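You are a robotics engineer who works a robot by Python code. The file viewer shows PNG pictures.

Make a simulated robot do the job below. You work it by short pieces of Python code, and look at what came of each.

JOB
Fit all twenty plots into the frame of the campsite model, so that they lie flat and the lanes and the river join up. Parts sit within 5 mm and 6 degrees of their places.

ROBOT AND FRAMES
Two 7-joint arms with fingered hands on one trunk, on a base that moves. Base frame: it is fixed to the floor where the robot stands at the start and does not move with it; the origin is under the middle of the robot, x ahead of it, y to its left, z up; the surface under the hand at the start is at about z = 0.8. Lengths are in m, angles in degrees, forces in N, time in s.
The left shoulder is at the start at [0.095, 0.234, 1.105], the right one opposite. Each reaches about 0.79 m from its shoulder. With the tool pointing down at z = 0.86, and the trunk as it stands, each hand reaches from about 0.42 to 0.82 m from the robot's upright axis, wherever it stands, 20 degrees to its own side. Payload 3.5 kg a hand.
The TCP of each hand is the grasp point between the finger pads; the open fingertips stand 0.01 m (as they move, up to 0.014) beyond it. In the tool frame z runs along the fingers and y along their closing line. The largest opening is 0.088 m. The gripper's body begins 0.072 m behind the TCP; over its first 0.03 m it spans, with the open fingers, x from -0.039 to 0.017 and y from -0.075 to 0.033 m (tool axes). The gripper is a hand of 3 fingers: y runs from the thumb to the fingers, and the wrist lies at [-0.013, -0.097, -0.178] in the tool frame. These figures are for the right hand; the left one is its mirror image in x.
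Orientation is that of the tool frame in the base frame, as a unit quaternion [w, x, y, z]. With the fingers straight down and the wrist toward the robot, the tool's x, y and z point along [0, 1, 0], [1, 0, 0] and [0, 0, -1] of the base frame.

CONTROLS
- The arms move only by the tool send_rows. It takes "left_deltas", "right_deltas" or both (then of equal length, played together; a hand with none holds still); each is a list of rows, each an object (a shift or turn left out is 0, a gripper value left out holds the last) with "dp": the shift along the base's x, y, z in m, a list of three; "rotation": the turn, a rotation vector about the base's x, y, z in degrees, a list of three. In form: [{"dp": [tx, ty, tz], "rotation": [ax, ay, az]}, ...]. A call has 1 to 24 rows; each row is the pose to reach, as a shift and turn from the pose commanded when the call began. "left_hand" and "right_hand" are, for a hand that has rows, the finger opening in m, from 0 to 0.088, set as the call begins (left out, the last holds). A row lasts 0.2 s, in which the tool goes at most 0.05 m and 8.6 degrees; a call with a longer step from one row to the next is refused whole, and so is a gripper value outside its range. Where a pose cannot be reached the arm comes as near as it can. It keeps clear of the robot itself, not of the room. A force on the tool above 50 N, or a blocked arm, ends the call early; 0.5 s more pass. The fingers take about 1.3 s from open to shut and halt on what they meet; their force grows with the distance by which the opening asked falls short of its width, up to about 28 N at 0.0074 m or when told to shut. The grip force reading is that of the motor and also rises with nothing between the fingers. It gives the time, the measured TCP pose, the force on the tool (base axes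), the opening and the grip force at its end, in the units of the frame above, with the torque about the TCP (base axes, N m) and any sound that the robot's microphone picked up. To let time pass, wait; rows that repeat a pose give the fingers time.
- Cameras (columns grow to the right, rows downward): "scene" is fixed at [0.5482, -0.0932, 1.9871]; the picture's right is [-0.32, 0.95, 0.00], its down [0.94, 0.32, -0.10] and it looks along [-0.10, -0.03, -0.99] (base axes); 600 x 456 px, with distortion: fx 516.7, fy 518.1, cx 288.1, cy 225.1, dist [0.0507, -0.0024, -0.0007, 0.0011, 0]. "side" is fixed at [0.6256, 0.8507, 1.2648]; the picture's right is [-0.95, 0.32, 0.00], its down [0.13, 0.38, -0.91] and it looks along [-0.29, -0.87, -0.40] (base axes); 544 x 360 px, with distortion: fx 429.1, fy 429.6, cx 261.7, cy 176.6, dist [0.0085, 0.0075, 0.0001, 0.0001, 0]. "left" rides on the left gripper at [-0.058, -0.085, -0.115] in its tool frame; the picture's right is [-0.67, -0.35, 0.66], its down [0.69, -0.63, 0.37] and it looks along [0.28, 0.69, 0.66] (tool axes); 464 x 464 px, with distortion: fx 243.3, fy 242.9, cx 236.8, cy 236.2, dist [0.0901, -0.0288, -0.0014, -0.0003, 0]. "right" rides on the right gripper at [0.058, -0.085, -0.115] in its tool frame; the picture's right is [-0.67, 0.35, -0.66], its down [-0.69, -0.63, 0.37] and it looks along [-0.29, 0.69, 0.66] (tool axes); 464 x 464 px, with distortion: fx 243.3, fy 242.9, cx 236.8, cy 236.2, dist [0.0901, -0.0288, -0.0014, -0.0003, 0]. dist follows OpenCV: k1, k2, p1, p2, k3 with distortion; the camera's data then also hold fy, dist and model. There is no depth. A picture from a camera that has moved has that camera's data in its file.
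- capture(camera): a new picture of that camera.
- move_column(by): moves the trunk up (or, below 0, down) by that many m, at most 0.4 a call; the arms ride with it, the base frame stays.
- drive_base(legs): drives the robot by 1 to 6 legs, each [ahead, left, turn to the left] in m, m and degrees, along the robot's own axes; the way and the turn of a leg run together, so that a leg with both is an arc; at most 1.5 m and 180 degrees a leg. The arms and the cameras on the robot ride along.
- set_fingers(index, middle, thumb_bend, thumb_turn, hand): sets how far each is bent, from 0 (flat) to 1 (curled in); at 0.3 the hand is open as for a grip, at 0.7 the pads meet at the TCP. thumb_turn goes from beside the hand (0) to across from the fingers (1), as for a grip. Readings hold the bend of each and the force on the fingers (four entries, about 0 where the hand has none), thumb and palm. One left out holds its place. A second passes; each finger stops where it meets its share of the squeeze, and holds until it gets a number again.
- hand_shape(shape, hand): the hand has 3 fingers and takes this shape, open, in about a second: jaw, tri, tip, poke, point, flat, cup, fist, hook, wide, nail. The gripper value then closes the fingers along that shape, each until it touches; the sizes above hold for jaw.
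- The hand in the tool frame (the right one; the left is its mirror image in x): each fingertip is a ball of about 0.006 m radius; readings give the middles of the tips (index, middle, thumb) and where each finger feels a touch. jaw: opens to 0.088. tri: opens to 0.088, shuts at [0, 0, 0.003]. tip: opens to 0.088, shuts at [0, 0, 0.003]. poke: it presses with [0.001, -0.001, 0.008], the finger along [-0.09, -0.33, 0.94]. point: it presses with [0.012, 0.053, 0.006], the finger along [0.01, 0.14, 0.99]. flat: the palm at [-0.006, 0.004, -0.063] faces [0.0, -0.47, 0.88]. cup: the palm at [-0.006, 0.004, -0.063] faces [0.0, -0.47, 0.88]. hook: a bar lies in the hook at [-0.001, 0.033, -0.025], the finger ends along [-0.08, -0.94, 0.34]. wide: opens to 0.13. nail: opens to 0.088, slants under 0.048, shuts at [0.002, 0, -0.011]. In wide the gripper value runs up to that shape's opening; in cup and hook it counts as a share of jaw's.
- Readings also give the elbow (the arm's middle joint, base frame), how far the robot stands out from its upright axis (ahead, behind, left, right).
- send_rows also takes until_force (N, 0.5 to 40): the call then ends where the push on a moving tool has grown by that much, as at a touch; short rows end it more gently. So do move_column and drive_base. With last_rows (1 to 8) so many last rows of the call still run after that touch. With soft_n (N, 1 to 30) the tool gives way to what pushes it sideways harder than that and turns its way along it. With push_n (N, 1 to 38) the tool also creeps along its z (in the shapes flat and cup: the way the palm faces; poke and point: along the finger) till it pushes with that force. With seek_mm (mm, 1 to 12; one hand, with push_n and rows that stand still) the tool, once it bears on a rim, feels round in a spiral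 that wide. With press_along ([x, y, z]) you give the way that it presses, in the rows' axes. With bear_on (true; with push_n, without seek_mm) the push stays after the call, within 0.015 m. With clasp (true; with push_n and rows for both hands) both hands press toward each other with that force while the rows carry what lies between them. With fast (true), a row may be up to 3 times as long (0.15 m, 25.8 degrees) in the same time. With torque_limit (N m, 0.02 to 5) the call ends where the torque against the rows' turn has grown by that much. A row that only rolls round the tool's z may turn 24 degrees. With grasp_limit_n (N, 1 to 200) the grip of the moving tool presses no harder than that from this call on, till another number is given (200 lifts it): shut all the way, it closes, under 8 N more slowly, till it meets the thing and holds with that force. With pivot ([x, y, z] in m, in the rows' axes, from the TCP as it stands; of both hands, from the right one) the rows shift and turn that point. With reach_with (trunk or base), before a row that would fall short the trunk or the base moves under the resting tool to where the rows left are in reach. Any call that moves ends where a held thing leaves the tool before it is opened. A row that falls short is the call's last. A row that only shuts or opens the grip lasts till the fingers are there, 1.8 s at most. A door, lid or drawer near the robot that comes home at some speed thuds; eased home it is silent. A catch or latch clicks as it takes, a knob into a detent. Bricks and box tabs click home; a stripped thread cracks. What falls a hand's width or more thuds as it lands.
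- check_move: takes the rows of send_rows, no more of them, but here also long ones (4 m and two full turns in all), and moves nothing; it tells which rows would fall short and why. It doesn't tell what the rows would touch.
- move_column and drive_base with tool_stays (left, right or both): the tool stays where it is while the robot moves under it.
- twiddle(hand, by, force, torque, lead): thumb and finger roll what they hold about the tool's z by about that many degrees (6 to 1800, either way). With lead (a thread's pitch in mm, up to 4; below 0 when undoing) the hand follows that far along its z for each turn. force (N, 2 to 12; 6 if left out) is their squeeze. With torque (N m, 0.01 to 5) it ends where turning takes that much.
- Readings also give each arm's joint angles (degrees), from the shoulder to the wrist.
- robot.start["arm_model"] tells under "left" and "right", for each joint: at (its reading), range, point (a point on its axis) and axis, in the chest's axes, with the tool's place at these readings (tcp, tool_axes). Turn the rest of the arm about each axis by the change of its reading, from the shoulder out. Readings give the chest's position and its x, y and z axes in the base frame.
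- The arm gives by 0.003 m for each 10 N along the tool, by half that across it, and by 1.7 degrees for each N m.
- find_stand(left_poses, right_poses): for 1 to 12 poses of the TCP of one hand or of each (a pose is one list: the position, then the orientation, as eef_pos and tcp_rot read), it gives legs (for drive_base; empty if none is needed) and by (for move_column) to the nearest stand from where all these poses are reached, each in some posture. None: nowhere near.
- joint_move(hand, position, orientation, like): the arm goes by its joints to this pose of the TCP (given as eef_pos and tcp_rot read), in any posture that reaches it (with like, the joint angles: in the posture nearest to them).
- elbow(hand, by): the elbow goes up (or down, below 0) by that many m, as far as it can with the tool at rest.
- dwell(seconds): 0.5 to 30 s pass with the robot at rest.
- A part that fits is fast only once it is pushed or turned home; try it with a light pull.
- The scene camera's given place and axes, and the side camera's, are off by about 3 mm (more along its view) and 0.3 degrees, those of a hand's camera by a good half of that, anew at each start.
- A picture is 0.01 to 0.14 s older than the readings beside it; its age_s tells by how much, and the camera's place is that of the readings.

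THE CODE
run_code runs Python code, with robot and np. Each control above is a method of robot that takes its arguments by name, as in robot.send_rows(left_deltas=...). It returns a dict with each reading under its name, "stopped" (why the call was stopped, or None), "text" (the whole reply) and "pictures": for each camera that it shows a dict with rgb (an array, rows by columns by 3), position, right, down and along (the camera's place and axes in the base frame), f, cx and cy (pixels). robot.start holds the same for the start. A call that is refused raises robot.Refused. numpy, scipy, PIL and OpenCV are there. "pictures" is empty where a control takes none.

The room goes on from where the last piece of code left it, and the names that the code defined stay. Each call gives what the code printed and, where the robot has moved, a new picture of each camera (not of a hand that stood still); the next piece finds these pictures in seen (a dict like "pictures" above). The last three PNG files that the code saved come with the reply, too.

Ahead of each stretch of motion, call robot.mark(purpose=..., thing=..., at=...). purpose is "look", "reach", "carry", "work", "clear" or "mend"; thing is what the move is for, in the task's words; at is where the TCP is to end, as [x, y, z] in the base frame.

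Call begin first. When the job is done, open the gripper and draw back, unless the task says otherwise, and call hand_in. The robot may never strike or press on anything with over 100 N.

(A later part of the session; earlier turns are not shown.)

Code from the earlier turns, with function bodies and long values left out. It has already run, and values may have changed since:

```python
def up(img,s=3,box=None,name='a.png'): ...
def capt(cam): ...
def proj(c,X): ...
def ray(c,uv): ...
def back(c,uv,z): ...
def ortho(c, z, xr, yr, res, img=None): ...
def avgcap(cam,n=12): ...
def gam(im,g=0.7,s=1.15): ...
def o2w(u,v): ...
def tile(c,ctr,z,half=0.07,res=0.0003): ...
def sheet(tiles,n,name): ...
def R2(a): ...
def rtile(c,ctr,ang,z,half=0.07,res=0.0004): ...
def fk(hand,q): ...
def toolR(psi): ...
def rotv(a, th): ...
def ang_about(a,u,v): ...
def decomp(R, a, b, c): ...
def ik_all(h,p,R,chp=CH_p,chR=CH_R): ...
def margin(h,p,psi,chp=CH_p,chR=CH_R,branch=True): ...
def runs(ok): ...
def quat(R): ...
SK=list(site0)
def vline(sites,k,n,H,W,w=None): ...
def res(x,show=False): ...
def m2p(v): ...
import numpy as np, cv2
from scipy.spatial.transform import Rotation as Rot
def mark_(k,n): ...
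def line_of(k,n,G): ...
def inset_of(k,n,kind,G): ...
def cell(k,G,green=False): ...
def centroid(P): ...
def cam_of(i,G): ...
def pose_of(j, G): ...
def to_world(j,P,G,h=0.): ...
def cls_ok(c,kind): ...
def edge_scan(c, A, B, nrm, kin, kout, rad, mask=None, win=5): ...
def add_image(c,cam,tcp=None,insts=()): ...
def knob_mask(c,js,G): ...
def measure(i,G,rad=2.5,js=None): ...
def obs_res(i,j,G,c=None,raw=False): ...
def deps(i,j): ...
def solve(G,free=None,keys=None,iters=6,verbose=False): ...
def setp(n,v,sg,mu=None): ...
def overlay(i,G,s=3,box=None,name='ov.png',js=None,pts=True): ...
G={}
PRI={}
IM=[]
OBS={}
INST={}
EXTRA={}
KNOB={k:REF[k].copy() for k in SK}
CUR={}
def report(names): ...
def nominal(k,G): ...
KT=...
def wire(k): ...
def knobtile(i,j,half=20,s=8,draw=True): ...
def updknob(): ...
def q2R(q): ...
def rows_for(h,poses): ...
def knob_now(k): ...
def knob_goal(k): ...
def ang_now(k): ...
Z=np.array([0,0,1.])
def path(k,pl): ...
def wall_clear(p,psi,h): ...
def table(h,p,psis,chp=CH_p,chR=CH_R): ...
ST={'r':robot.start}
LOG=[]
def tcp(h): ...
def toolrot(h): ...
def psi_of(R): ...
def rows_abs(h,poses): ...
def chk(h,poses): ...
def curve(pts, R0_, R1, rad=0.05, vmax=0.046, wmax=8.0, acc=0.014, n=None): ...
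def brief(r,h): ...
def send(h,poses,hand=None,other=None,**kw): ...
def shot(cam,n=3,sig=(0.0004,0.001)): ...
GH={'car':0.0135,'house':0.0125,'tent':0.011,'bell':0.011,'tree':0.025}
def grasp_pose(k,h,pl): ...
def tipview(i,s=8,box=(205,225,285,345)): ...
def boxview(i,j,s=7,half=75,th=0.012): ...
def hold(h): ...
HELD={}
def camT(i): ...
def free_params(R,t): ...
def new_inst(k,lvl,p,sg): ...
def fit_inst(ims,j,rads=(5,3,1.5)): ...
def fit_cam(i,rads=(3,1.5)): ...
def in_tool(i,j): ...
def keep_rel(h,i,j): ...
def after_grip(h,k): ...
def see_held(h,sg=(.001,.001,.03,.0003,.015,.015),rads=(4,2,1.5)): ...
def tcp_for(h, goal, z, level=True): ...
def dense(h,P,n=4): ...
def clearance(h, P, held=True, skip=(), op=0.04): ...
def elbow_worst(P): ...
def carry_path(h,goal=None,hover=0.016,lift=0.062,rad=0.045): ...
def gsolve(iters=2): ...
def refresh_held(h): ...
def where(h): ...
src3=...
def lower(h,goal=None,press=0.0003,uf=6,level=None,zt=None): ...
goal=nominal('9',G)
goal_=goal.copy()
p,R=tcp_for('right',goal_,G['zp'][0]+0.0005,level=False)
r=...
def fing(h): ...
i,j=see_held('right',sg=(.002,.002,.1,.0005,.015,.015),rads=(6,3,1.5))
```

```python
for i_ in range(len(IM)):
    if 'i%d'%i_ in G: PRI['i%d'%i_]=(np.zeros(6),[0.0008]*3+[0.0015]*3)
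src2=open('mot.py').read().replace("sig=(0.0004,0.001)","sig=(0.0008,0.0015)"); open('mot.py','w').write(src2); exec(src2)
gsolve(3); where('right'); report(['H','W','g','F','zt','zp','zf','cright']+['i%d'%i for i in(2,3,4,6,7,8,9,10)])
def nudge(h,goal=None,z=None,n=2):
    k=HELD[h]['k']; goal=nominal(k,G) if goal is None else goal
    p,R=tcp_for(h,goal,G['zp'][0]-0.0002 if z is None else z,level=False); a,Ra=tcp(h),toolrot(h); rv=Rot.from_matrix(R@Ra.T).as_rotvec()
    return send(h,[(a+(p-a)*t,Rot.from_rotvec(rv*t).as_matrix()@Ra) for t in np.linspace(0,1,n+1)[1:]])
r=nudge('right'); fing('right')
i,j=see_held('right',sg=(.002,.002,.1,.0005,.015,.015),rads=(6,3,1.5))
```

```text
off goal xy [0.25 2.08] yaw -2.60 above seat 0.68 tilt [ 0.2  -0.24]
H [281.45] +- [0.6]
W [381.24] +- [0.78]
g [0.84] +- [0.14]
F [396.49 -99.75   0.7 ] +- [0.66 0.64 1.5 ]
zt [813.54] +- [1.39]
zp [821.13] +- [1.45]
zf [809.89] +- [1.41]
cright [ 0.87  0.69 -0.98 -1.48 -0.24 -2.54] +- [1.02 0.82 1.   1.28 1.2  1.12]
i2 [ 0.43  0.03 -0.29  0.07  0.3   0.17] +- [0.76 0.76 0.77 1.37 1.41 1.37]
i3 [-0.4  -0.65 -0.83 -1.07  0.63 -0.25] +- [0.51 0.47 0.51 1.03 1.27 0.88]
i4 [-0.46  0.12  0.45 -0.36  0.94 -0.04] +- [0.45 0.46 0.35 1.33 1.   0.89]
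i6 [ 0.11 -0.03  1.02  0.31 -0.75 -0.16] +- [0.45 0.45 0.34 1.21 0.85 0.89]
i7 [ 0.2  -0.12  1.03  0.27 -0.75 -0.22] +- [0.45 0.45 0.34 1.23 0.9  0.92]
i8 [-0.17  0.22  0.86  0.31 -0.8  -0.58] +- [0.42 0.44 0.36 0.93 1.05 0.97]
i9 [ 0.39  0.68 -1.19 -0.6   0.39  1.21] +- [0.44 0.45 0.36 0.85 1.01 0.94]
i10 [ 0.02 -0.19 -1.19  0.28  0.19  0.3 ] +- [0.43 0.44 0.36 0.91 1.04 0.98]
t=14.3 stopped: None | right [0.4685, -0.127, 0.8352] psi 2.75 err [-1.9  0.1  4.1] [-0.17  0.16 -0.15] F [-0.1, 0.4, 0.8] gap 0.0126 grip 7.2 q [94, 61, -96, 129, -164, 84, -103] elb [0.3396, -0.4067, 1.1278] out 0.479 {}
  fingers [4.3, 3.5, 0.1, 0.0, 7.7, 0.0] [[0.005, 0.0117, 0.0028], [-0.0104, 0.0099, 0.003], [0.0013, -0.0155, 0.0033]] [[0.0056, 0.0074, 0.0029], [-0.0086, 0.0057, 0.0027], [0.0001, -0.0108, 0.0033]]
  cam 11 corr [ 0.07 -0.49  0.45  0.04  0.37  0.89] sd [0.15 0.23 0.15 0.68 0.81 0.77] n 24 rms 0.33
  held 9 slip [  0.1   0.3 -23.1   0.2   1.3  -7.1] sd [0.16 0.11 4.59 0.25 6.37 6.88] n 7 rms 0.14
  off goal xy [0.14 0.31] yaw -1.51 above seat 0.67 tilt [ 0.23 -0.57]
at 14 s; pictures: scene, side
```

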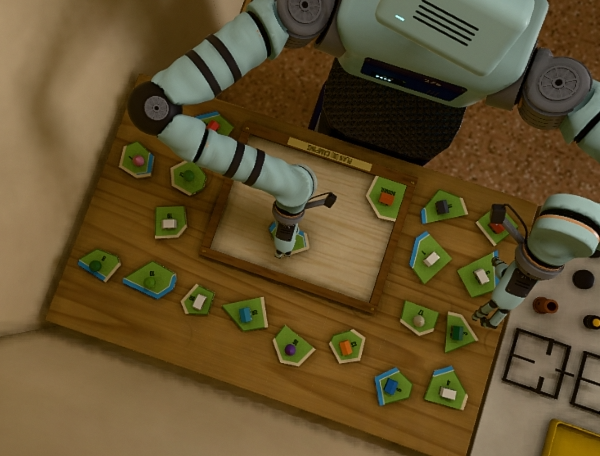

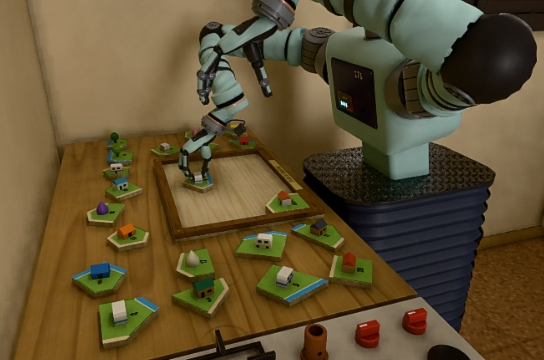

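```python
for i in range(len(IM)):
    c=IM[i]
    if c['cam']=='right' and 'R' in c:
        Rc=np.stack([c['right'],c['down'],c['along']],1); cc=cam_of(i,G)
        print(i,c['tcp'],'cam-tcp in tool',((c['position']-c['tcp'])@c['R']*1000).round(1),'given',c['position'],'fitted',cc['position'].round(4),(c['R'].T@Rc)[:,2].round(4),c['age_s'])
print([ (a['position'],a['age_s']) for a in (capt('right'),capt('right'))])
overlay(11,G,3,None,'a.png')
for j in IM[11]['insts']:
    if OBS.get((11,j)): print(j,[(o['n'],o['kind']) for o in OBS[(11,j)]],obs_res(11,j,G,raw=True).round(1))
```

```text
4 [ 0.5193 -0.5097  0.8771] cam-tcp in tool [  57.3  -84.2 -114.3] given [ 0.5463 -0.4115  0.9914] fitted [ 0.545  -0.4108  0.9928] [-0.2865  0.6946  0.66  ] 0.03
6 [ 0.5211 -0.5163  0.8269] cam-tcp in tool [  56.5  -85.2 -113.5] given [ 0.5464 -0.4172  0.9404] fitted [ 0.5454 -0.4168  0.9424] [-0.2876  0.694   0.66  ] 0.025
7 [ 0.5212 -0.5164  0.8271] cam-tcp in tool [  56.6  -85.3 -113.5] given [ 0.5464 -0.4172  0.9406] fitted [ 0.5455 -0.4168  0.9426] [-0.2888  0.6936  0.6599] 0.021
8 [ 0.4674 -0.1238  0.8501] cam-tcp in tool [  57.6  -85.8 -113.8] given [ 0.3814 -0.0669  0.9641] fitted [ 0.3804 -0.0675  0.9659] [-0.2844  0.6954  0.66  ] 0.041
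9 [ 0.4667 -0.1253  0.835 ] cam-tcp in tool [  57.3  -86.3 -115.7] given [ 0.377  -0.0736  0.9507] fitted [ 0.3766 -0.0738  0.9505] [-0.2864  0.6942  0.6604] 0.024
10 [ 0.4689 -0.1256  0.8341] cam-tcp in tool [  58.5  -85.9 -116.9] given [ 0.3828 -0.0674  0.951 ] fitted [ 0.382  -0.0684  0.9508] [-0.2852  0.6935  0.6615] 0.034
11 [ 0.4685 -0.127   0.8352] cam-tcp in tool [  58.7  -85.8 -113.9] given [ 0.3803 -0.0722  0.9492] fitted [ 0.3796 -0.0736  0.9507] [-0.2855  0.6936  0.6614] 0.048
[(array([ 0.3803, -0.0722,  0.9492]), 0.048), (array([ 0.3803, -0.0722,  0.9492]), 0.048)]
9_9 [('7', 'in'), ('3', 'in'), ('4', 'in'), ('10', 'in'), ('8', 'in'), ('10', 'out'), ('8', 'out')] [-0.   0.   0.  -0.1  0.1  0.1 -0.1  0.  -0.2 -0.4 -0.   0.   0.2  0.2]
8_0 [('7', 'out')] [-1.6 -1.6]
13_0 [('7', 'in'), ('18', 'in'), ('7', 'out')] [ 0.1  0.   0.  -0.1  0.  -0.1]
15_0 [('14', 'in'), ('20', 'in'), ('20', 'out')] [-0.  -0.1 -0.1 -0.   0.1  0.1]
16_0 [('B', 'in'), ('A', 'in'), ('13', 'in'), ('17', 'in'), ('A', 'out'), ('13', 'out')] [ 0.3  0.1 -0.  -0.  -0.1  0.1 -0.  -0.   0.1  0.1  0.   0.1]
19_0 [('17', 'in'), ('18', 'in'), ('14', 'in'), ('20', 'in'), ('18', 'out'), ('14', 'out')] [-0.1 -0.3  0.   0.   0.2 -0.  -0.1 -0.2  0.2  0.1 -0.2 -0.3]
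F [('T', 'floor'), ('T', 'floor'), ('T', 'floor'), ('T', 'floor'), ('R', 'floor')] [ 0.   0.   0.   0.   0.   0.1  0.1  0.  -0.  -0.1]
at 14 s; pictures: a.png
```

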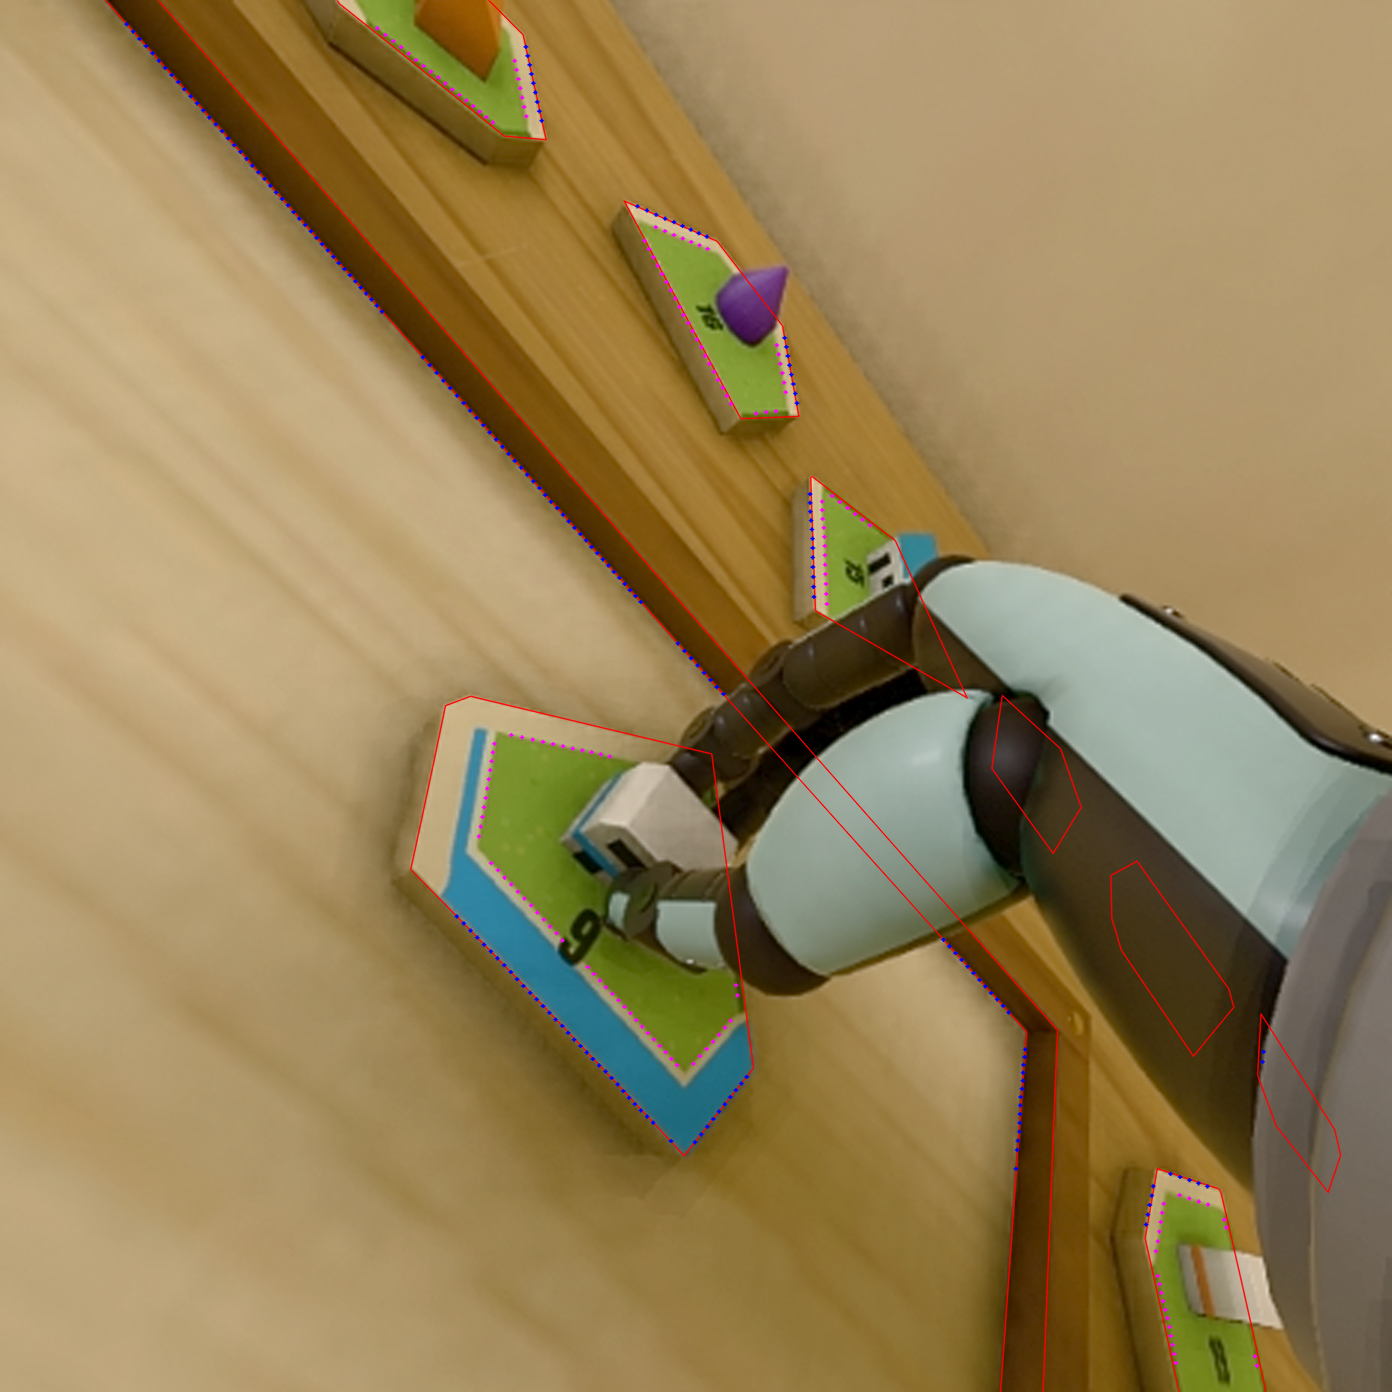

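```python
src3=open('act.py').read()+r'''
HP=np.array([(680,790),(670,750),(755,640),(900,575),(930,545),(1005,548),(1135,585),(1400,725),(1400,1400),(1310,1400),(1252,1250),(1242,1185),(1120,1068),(1026,912),(835,992),(800,1010),(722,980),(700,900),(740,850),(735,820)])/3.
def handmask(h):
    m=np.zeros((464,464),np.uint8); P_=HP.copy()
    if h=='left': P_[:,0]=2*236.8-P_[:,0]
    cv2.fillPoly(m,[P_.round().astype(np.int32)],1); return m>0
MOUNT={}
def mount(h):
    ii=[i for i in range(len(IM)) if IM[i]['cam']==h and 'R' in IM[i]]
    M=Rot.from_matrix(np.array([IM[i]['R'].T@camT(i)[0] for i in ii])).mean().as_matrix()
    o=np.mean([(camT(i)[1]-IM[i]['tcp'])@IM[i]['R'] for i in ii]+[o_ for o_ in MOUNT.get(h+'_prior',[])],0)
    MOUNT[h]=(M,o); return M,o
def true_tool(i):
    h=IM[i]['cam']; M,o=MOUNT[h] if h in MOUNT else mount(h); Rc,pc=camT(i); R=Rc@M.T
    return pc-R@o,R
def in_tool(i,j):
    p,R=true_tool(i); return (to_world(j,KNOB[INST[j]['k']],G)[0]-p)@R
def adopt(h,i):
    # take the hand's pose from the fitted picture in place of the noisy reading
    p,R=true_tool(i); TRUE[h]=(len(LOG),p,R)
def nudge(h,goal=None,z=None,n=2,**kw):
    k=HELD[h]['k']; goal=nominal(k,G) if goal is None else goal
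    p,R=tcp_for(h,goal,G['p'+HELD[h]['j']][3] if z is None else z,level=False); a,Ra=tcp(h),toolrot(h); rv=Rot.from_matrix(R@Ra.T).as_rotvec()
    return send(h,[(a+(p-a)*t,Rot.from_rotvec(rv*t).as_matrix()@Ra) for t in np.linspace(0,1,n+1)[1:]],**kw)
def fing(h): r=ST['r']; print('  fingers',r[h+'_finger forces'],r[h+'_fingertips'],r.get(h+'_touch'))
def hold(h): return [(tcp(h),toolrot(h))]
'''
src3=src3.replace("    return tg+D@(IM[i]['tcp']-t),D@IM[i]['R']","    pt,Rt=true_tool(i); adopt(h,i)\n    return tg+D@(pt-t),D@Rt")
src3=src3.replace("Ql=(to_world(HELD[h]['j'],Q,G,-TH)-IM[i]['tcp'])@IM[i]['R']","pt,Rt=true_tool(i); Ql=(to_world(HELD[h]['j'],Q,G,-TH)-pt)@Rt")
src3=src3.replace("    for h in list(HELD): refresh_held(h)","    for h in list(MOUNT):\n        if h in('left','right'): mount(h)\n    for h in list(HELD): refresh_held(h)")
open('act.py','w').write(src3); exec(src3)
src2=open('mot.py').read()
src2=src2.replace("def tcp(h): return np.array(ST['r'][h+'_eef_pos'])\ndef toolrot(h): return q2R(ST['r'][h+'_tcp_rot'])",
"""def tcp_read(h): return np.array(ST['r'][h+'_eef_pos'])
def rot_read(h): return q2R(ST['r'][h+'_tcp_rot'])
def tcp(h): return TRUE[h][1].copy() if h in TRUE and TRUE[h][0]==len(LOG) else tcp_read(h)
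def toolrot(h): return TRUE[h][2].copy() if h in TRUE and TRUE[h][0]==len(LOG) else rot_read(h)""")
src2=src2.replace("add_image(c,cam,tcp(cam) if","add_image(c,cam,tcp_read(cam) if").replace("IM[i]['R']=toolrot(cam);","IM[i]['R']=rot_read(cam); IM[i]['mask']=handmask(cam);")
src2=src2.replace("if r['stopped']: CMD[hh]=(tcp(hh),toolrot(hh))","if r['stopped']: CMD[hh]=(tcp_read(hh),rot_read(hh))")
src2=src2.replace("off=np.array([-0.0017*s,0,0])","off=np.array([-0.0015*s,-0.0028,0])")
open('mot.py','w').write(src2); TRUE={}; exec(src2)
for i in range(len(IM)):
    if IM[i]['cam'] in('left','right'):
        IM[i]['mask']=handmask(IM[i]['cam']); measure(i,G,1.5)
EXTRA['th']=(['zp','zf'],lambda G:(G['zp'][0]-G['zf'][0]-0.012)/0.0002)
mount('right'); gsolve(2); print(MOUNT['right'][1]); where('right')
r=nudge('right')
i,j=see_held('right',sg=(.002,.002,.1,.0005,.015,.015),rads=(4,2,1.5))
```

```text
[ 0.05668566 -0.08632666 -0.11567814]
  off goal xy [0.11 0.36] yaw -1.55 above seat 0.07 tilt [ 0.32 -0.36]
t=15.0 stopped: None | right [0.4686, -0.1269, 0.8351] psi 4.46 err [-1.7  0.3  4. ] [-0.08 -0.08  0.  ] F [-0.5, -0.1, 1.0] gap 0.0127 grip 6.9 q [94, 61, -96, 129, -164, 82, -104] elb [0.3386, -0.4112, 1.1263] out 0.482 {}
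  cam 12 corr [-0.21 -0.01 -0.25 -0.54  0.3  -0.62] sd [0.15 0.24 0.15 0.72 0.82 0.8 ] n 23 rms 0.10
  held 9 slip [ -0.1   0.2 -27.4   0.1  -2.7   2.7] sd [0.18 0.11 4.62 0.25 7.35 8.74] n 6 rms 0.16
  off goal xy [0.09 0.12] yaw -1.40 above seat 0.12 tilt [ 0.28 -0.52]
at 15 s; pictures: scene, side
```

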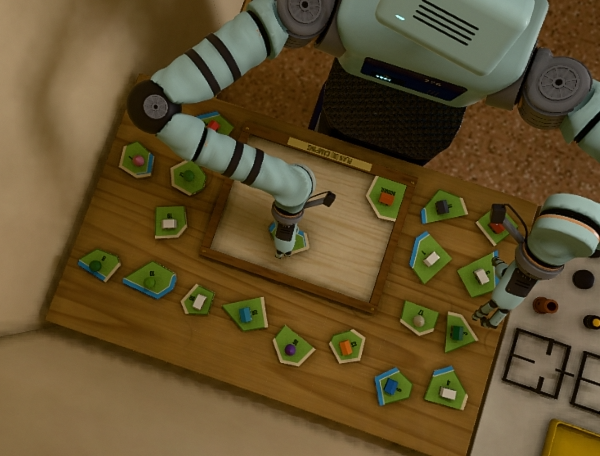

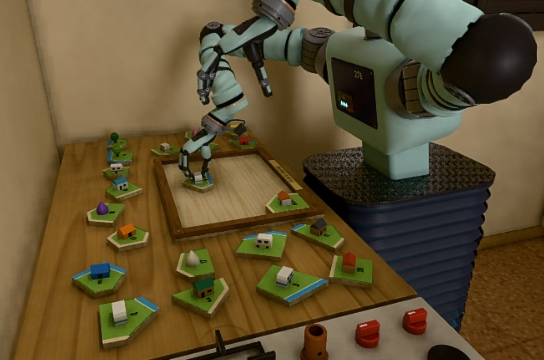

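```python
r=send('right',[(tcp('right')+Z*0.0009,Rot.from_euler('z',-0.7,degrees=True).as_matrix()@toolrot('right'))]*2); fing('right')
i,j=see_held('right',sg=(.002,.002,.1,.0005,.015,.015),rads=(4,2,1.5))
```

```text
t=15.4 stopped: None | right [0.469, -0.1264, 0.836] psi 3.73 err [-1.3  0.8  4. ] [-0.08  0.08 -0.03] F [0.4, -0.1, 1.5] gap 0.0127 grip 7.2 q [94, 61, -96, 129, -164, 83, -103] elb [0.3386, -0.4112, 1.1263] out 0.481 {}
  fingers [4.1, 3.9, 0.1, 0.0, 7.8, 0.0] [[0.005, 0.0117, 0.0028], [-0.0104, 0.0099, 0.003], [0.0013, -0.0155, 0.0033]] [[0.0056, 0.0068, 0.0024], [-0.0097, 0.0063, 0.0029], [0.0004, -0.0104, 0.003]]
  cam 13 corr [ 0.29 -0.38 -0.38 -0.19 -1.    1.75] sd [0.15 0.23 0.15 0.71 0.81 0.79] n 24 rms 0.10
  held 9 slip [-0.   0.  14.9  0.   1.6  0.2] sd [0.18 0.12 4.57 0.25 7.19 8.7 ] n 6 rms 0.15
  off goal xy [ 0.24 -0.21] yaw -1.18 above seat 0.15 tilt [ 0.31 -0.44]
at 15 s; pictures: scene, side
```

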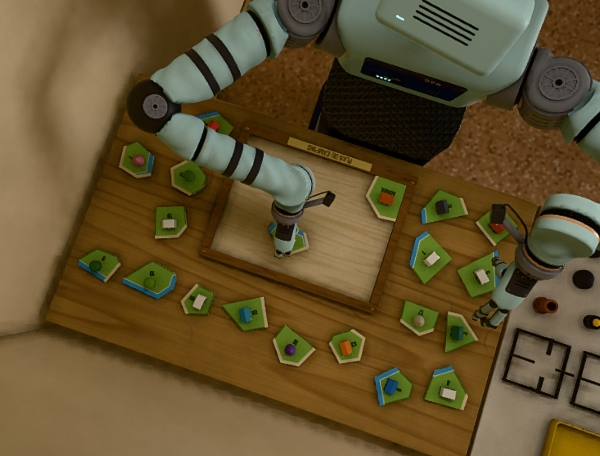

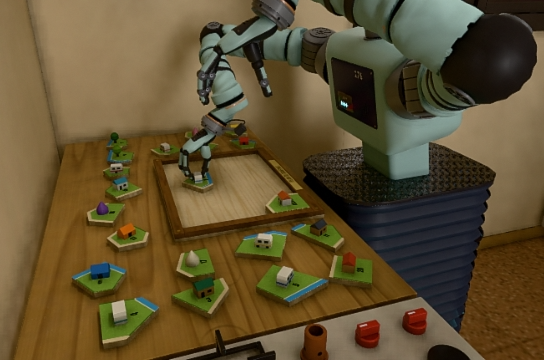

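```python
def rings(i,j,prof,half=32,s=12):
    c=cam_of(i,G); k=INST[j]['k']; u=proj(c,to_world(j,KNOB[k],G,0.015))[0].round().astype(int)
    im=cv2.copyMakeBorder(gam(c['rgb'],0.5),200,200,200,200,0)[u[1]-half+200:u[1]+half+200,u[0]-half+200:u[0]+half+200]
    im=cv2.resize(im,None,fx=s,fy=s,interpolation=cv2.INTER_CUBIC); an=np.linspace(0,2*np.pi,60)
    for r_,h in prof:
        p=((proj(c,to_world(j,KNOB[k]+r_*np.stack([np.cos(an),np.sin(an)],1),G,h))-u+half+0.5)*s-0.5)
        for q in p[::2]: cv2.circle(im,tuple(int(v) for v in(q*16).round()),20,(255,0,255),-1,cv2.LINE_AA,4)
    return im
tp=[(0.003,0),(0.0125,0.018),(0.0125,0.026),(0.006,0.034)]; bp=[(0.012,0),(0.012,0.011),(0.0002,0.029)]
sheet([rings(4,'8_0',tp),rings(6,'8_0',tp),rings(4,'7_0',bp),rings(8,'16_0',bp,16,24)],2,'a.png')
```

```text
at 15 s; pictures: a.png
```

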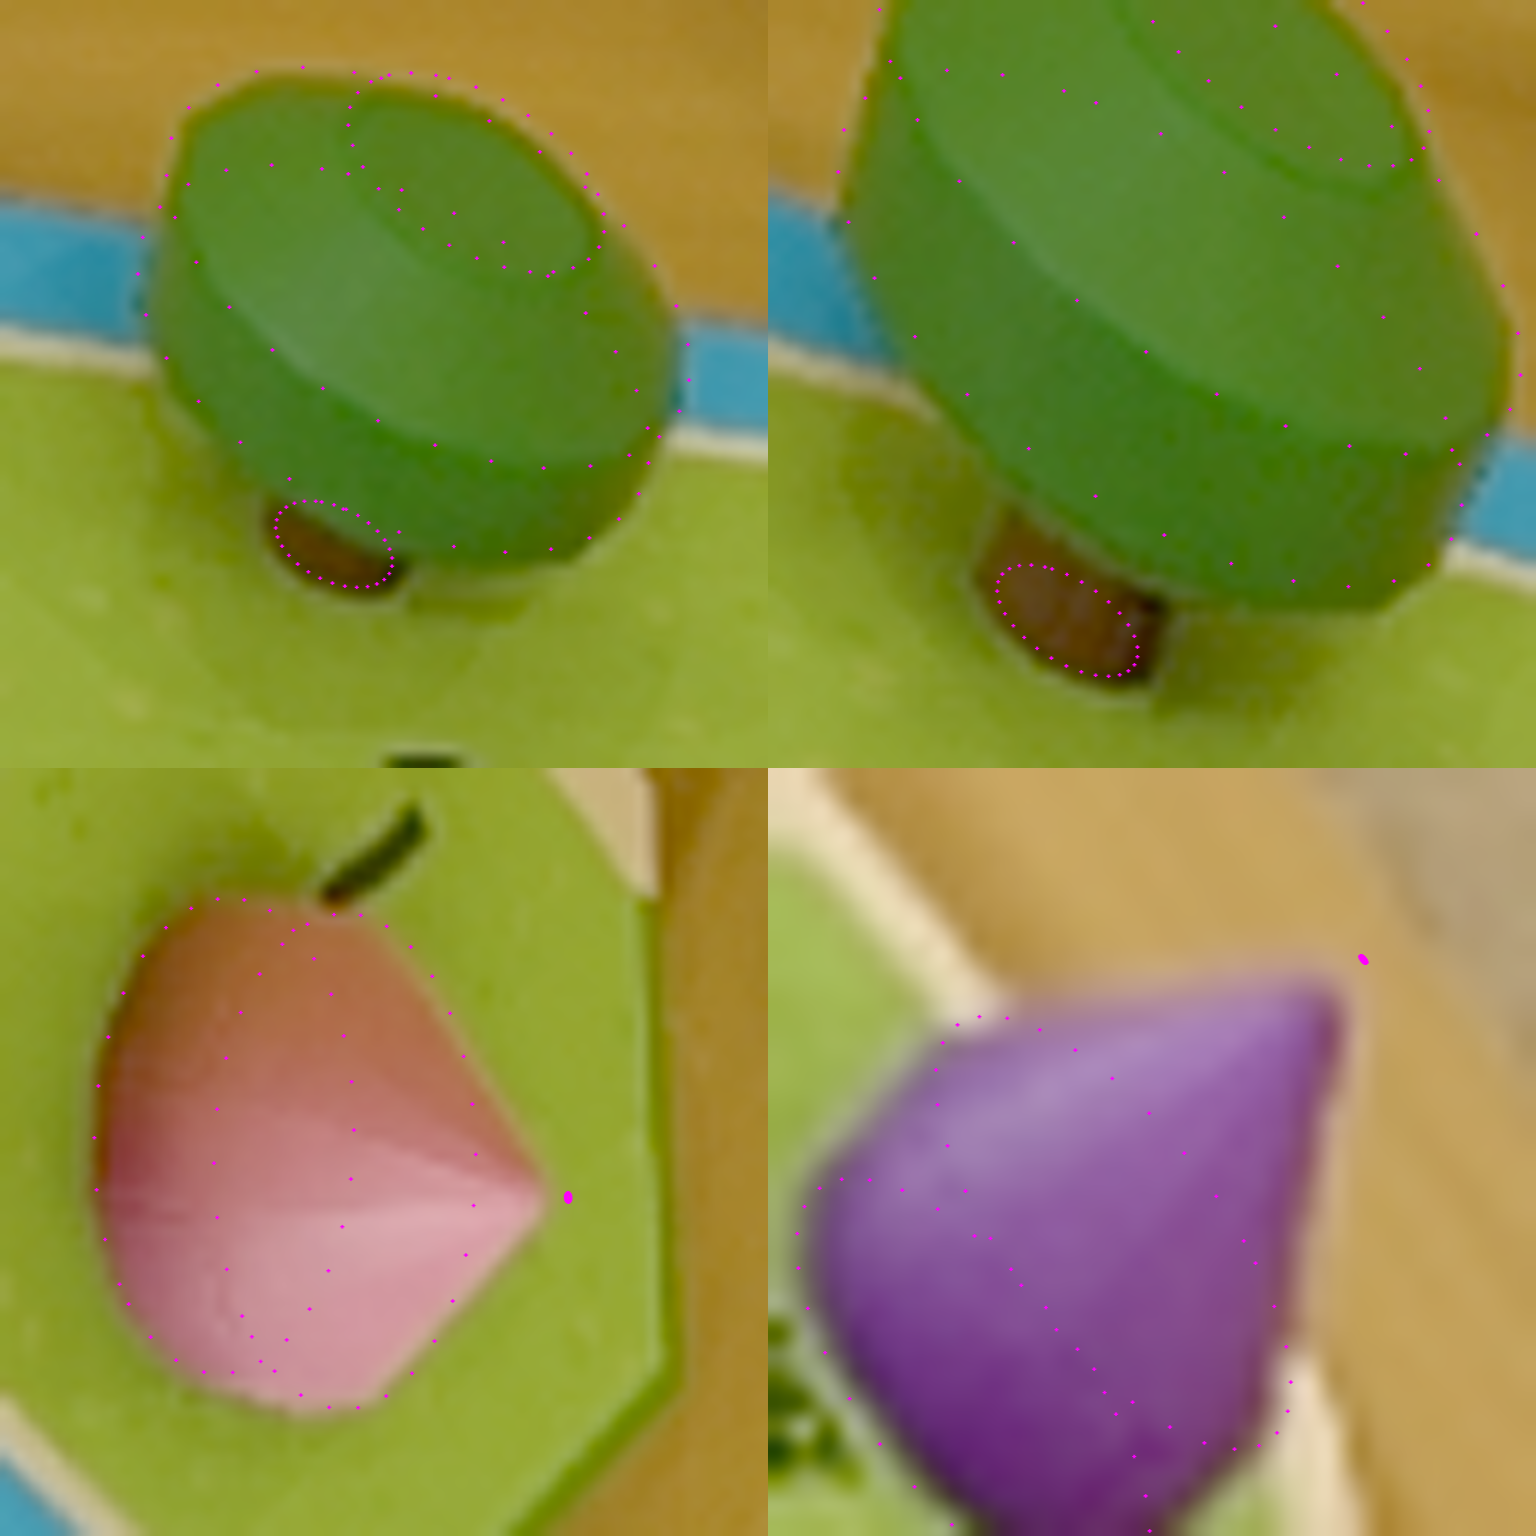

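```python
gsolve(2); report(['zt','zp','cright']); print(MOUNT['right'][1])
def tipview(i,s=8,box=(175,215,275,345),tips=None,r_=0.005):
    c=cam_of(i,G); x0,y0,x1,y1=box; im=cv2.resize(gam(c['rgb'],0.45)[y0:y1,x0:x1],None,fx=s,fy=s,interpolation=cv2.INTER_CUBIC)
    pt,Rt=true_tool(i)
    for t in (IM[i]['tips'] if tips is None else tips):
        X=pt+Rt@t; v=X-c['position']; v/=np.linalg.norm(v); a=np.cross(v,Z); a/=np.linalg.norm(a); b=np.cross(v,a)
        an=np.linspace(0,2*np.pi,40); u=proj(c,X+r_*(np.outer(np.cos(an),a)+np.outer(np.sin(an),b)))
        cv2.polylines(im,[(((u-[x0,y0]+0.5)*s-0.5)*16).round().astype(np.int32)],True,(255,0,0),1,cv2.LINE_AA,4)
    return im
print(IM[4]['tips'],IM[6]['tips'])
sheet([tipview(4,6,(165,205,285,385)),tipview(3,6,(165,205,285,385),np.array([[0.005,0.049,0.002],[-0.009,0.05,0.003],[0,-0.05,0.001]]))],2,'a.png')
GH.update(tree=0.024,tent=0.0105,bell=0.0105)
def test(k,h,pls,first=()):
    for pl in pls:
        p,R=grasp_pose(k,h,pl); g_=knob_goal(k)+Z*GH[KT[k]]; Rg=toolR(pl)
        P=list(first)+[(tcp(h)+Z*0.06,toolrot(h)),(p+Z*0.06,R),(p,R),(p+Z*0.07,R),(g_+Z*0.06,Rg),(g_,Rg)]
        m1=margin(h,p,psi_of(R),np.array(ST['r']['chest position']),np.array(ST['r']['chest axes']).T); m2=margin(h,g_,pl,np.array(ST['r']['chest position']),np.array(ST['r']['chest axes']).T)
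        print(k,h,pl,'pick psi %.0f wall %.3f'%(psi_of(R),wall_clear(p,psi_of(R),h)),'m %.0f %.0f'%(m1[0],m2[0]),None if m2[1] is None else m2[1].round().astype(int),elbow_worst(P[1:]) if h=='right' else '',chk(h,P)[:170])
test('8','right',(-75,-60,-45)); test('10','right',(-90,-75,-60)); test('7','right',(-100,-90,-80)); test('18','right',(-90,))
```

```text
zt [813.53] +- [1.39]
zp [821.68] +- [1.4]
cright [ 0.96  0.8  -1.   -1.37 -0.49 -2.65] +- [1.01 0.79 0.98 1.2  1.17 1.05]
[ 0.05670786 -0.08654459 -0.11549228]
[[ 0.0051  0.0261  0.0028]
 [-0.0089  0.0263  0.004 ]
 [-0.0002 -0.0268  0.0016]] [[ 0.0051  0.0261  0.0028]
 [-0.0089  0.0263  0.004 ]
 [-0.0002 -0.0268  0.0016]]
8 right -75 pick psi -85 wall 0.029 m 25 26 [ 124   33 -119  118 -115   97  -34] -0.461 every row is in reach
8 right -60 pick psi -70 wall 0.031 m 41 20 [ 131   30 -126  124 -117   85  -35] -0.497 every row is in reach
8 right -45 pick psi -55 wall 0.036 m 42 15 [ 138   28 -132  129 -122   74  -34] -0.52 every row is in reach
10 right -90 pick psi -69 wall 0.107 m 36 27 [ 117   51 -120  117 -122  103  -39] -0.48 every row is in reach
10 right -75 pick psi -54 wall 0.116 m 34 21 [ 122   50 -126  123 -126   95  -42] -0.502 every row is in reach
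10 right -60 pick psi -39 wall 0.109 m 34 16 [ 123   52 -128  128 -135   91  -47] -0.52 every row is in reach
7 right -100 pick psi -14 wall 0.034 m 29 42 [ 108   24 -102   94 -119  122  -34] -0.604 every row is in reach
7 right -90 pick psi -4 wall 0.017 m 32 41 [ 112   23 -106   98 -119  116  -37] -0.604 every row is in reach
7 right -80 pick psi 6 wall 0.001 m 31 41 [ 113   24 -106  102 -123  115  -41] -0.604 right hand would fall short: row 2, 3, 4, 5 (row 2: joint 7 at its end (1 is at the shoulder); short by 0.043 m and 0.0 degrees; another posture of the arm reaches the la
18 right -90 pick psi -6 wall 0.095 m 37 20 [ 100   38  -98  124 -136  129  -30] -0.502 every row is in reach
at 15 s; pictures: scene, side, a.png
```

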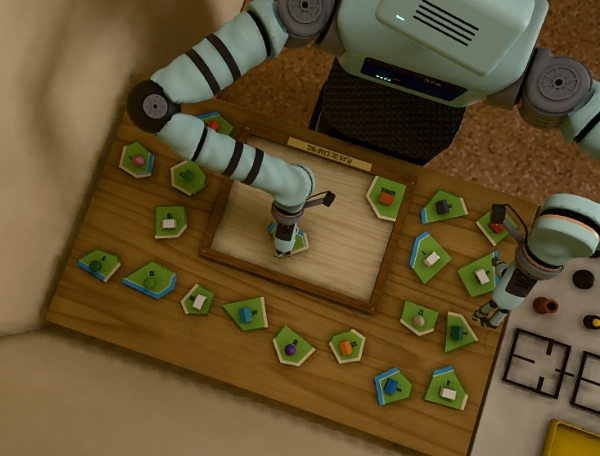

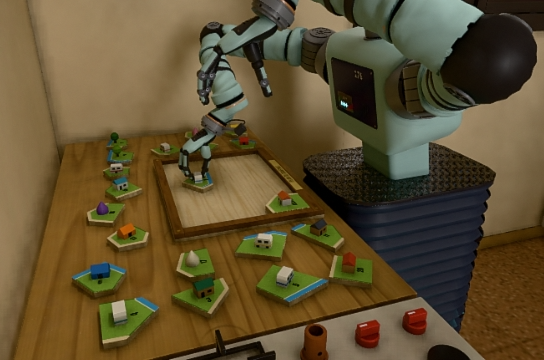

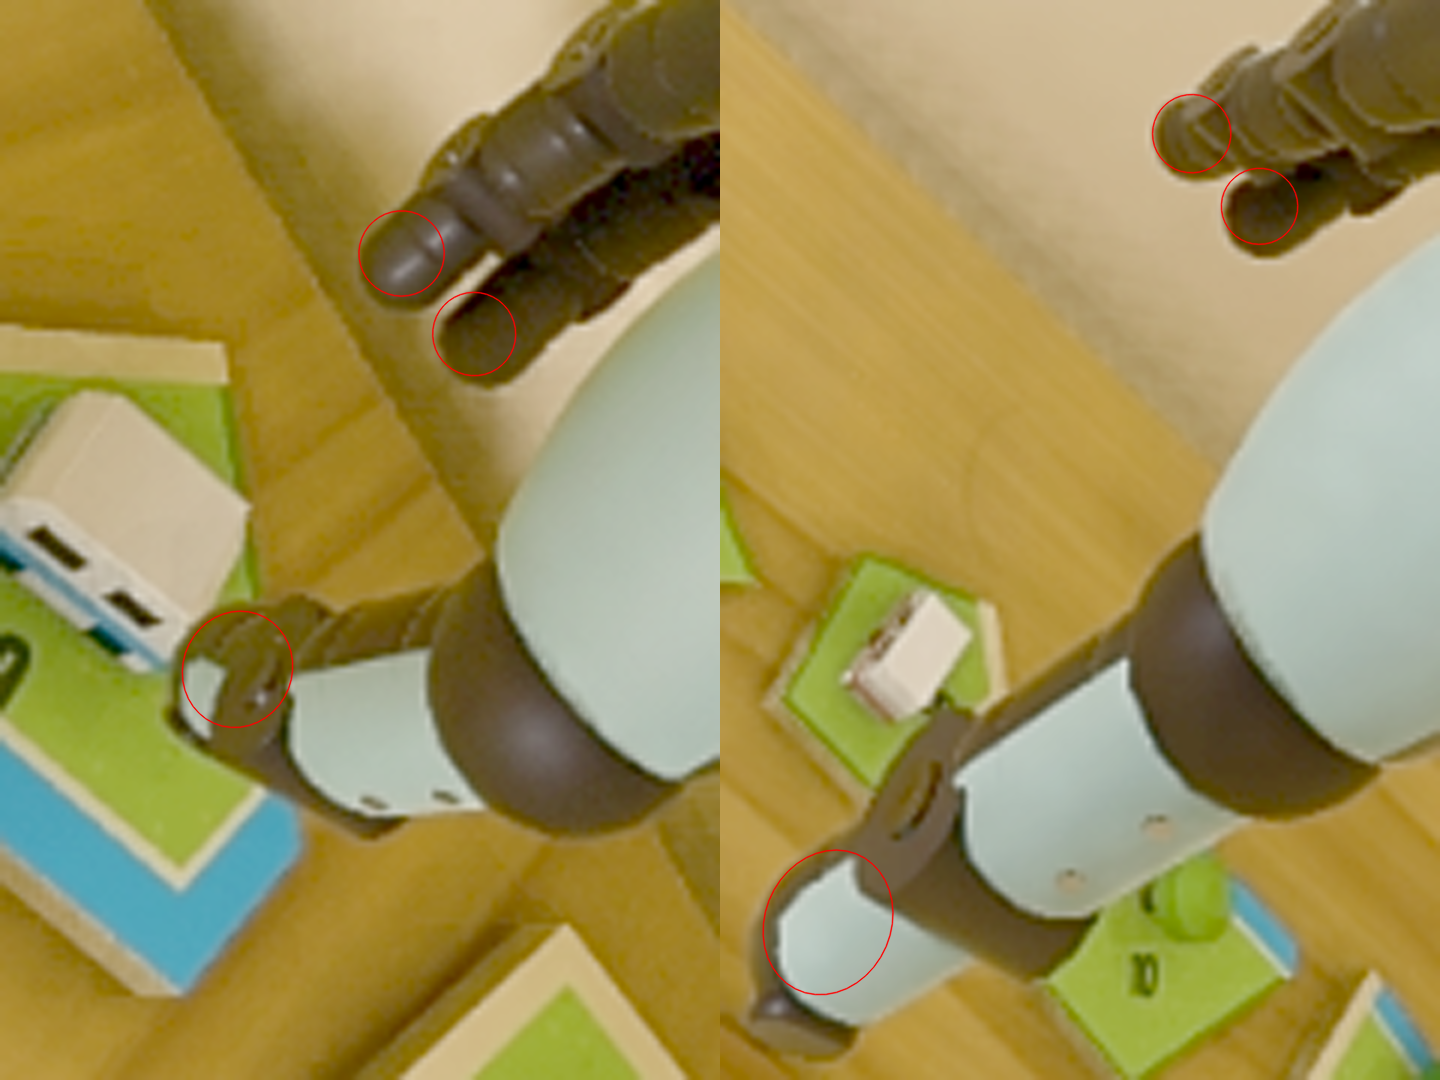

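```python
src3=open('act.py').read()+r'''
WID={'car':(0.018,0.031),'house':(0.020,0.028),'tent':(0.022,0.029),'bell':(0.024,0.024),'tree':(0.024,0.024)}
def width(k,pl): return WID[KT[k]][int(abs(abs(pl)-90)<45)]
PLAN={}
def let_go(h):
    k=HELD[h]['k']; q=G['p'+HELD[h]['j']]; del HELD[h]
    return new_inst(k,'in',q[:3],[.002,.002,.05])
def reach_path(h,k,pl,up=0.045,pre=0.04,rad=0.05,via=()):
    p,R=grasp_pose(k,h,pl); a=tcp(h); zc=max(a[2]+up,p[2]+pre+0.012)
    return curve([a,[a[0],a[1],zc],*via,[p[0],p[1],max(zc-0.008,p[2]+pre+0.012)],p+Z*pre],toolrot(h),R,rad=rad),p,R
def leave_and_reach(h,k,pl,other=None,**kw):
    old=HELD[h]['k']; op=width(k,pl)+0.016
    P,p,R=reach_path(h,k,pl,**kw); t=chk(h,P+[(p,R)]); cl=clearance(h,P,False,skip=(k,),op=op)
    print(len(P),t,cl,elbow_worst(P) if h=='right' else ''); assert t.startswith('every') and cl[0]>0.004
    a=tcp(h); Ra=toolrot(h)
    robot.mark(purpose='clear',thing='plot '+old,at=(a+Z*0.04).round(4).tolist())
    n=next(i for i,(q,_) in enumerate(P) if q[2]>a[2]+0.03)+1
    op0=max(op,PLAN[h][2]+0.012)
    let_go(h); PLAN[h]=(k,pl,width(k,pl))
    robot.mark(purpose='reach',thing='plot '+k,at=p.round(4).tolist())
    return send(h,[(a,Ra)]*2+P,hand=op0,other=other)
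def look(h,ks=(),scene=True,full=True):
    ims=[]
    if h: i=shot(h); fit_cam(i); ims.append(i)
    if scene: ims.append(shot('scene',2))
    for k in ks: fit_inst(ims,CUR[k],(3,2,1.5))
    for i_ in ims: measure(i_,G,1.5)
    if full: gsolve(2)
    if h: adopt(h,ims[0])
    return ims
def status():
    for k in sorted([k for k in SK if INST[CUR[k]]['lvl']=='in' and k!='A'],key=int):
        d=G['p'+CUR[k]]-nominal(k,G); print(' %s:(%.1f,%.1f,%.1f°)'%(k,d[0]*1000,d[1]*1000,np.degrees(d[2])),end='')
    print()
'''
open('act.py','w').write(src3); exec(src3)
PLAN['right']=('9',0,0.018)
r=leave_and_reach('right','8',-60)
ims=look('right',['9']); status(); report(['g','zt','zp','F'])
p,R=grasp_pose('8','right',-60); print('to go',((p-tcp('right'))*1000).round(1))
overlay(ims[0],G,3,None,'a.png'); overlay(ims[1],G,5,(200,120,420,320),'b.png')
```

```text
15 every row is in reach (0.0365, '10') -0.551
t=21.0 stopped: None | right [0.6588, -0.5148, 0.8752] psi -70.30 err [0.4 1.7 1.7] [0.28 0.14 0.13] F [-0.3, -0.1, 0.2] gap 0.0391 grip 0.1 q [90, 64, -92, 52, -135, 83, -117] elb [0.3284, -0.424, 1.1191] out 0.572 {}
  cam 14 corr [ 0.53 -1.14 -0.05 -0.14 -0.11  0.5 ] sd [0.11 0.12 0.26 1.48 1.47 1.04] n 10 rms 0.10
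 9:(0.4,-0.3,-1.7°)
g [0.84] +- [0.13]
zt [813.7] +- [1.37]
zp [821.82] +- [1.39]
F [396.42 -99.58   0.95] +- [0.58 0.58 1.4 ]
to go [ -1.2   0.9 -37.6]
at 21 s; pictures: scene, right, side, a.png, b.png
```

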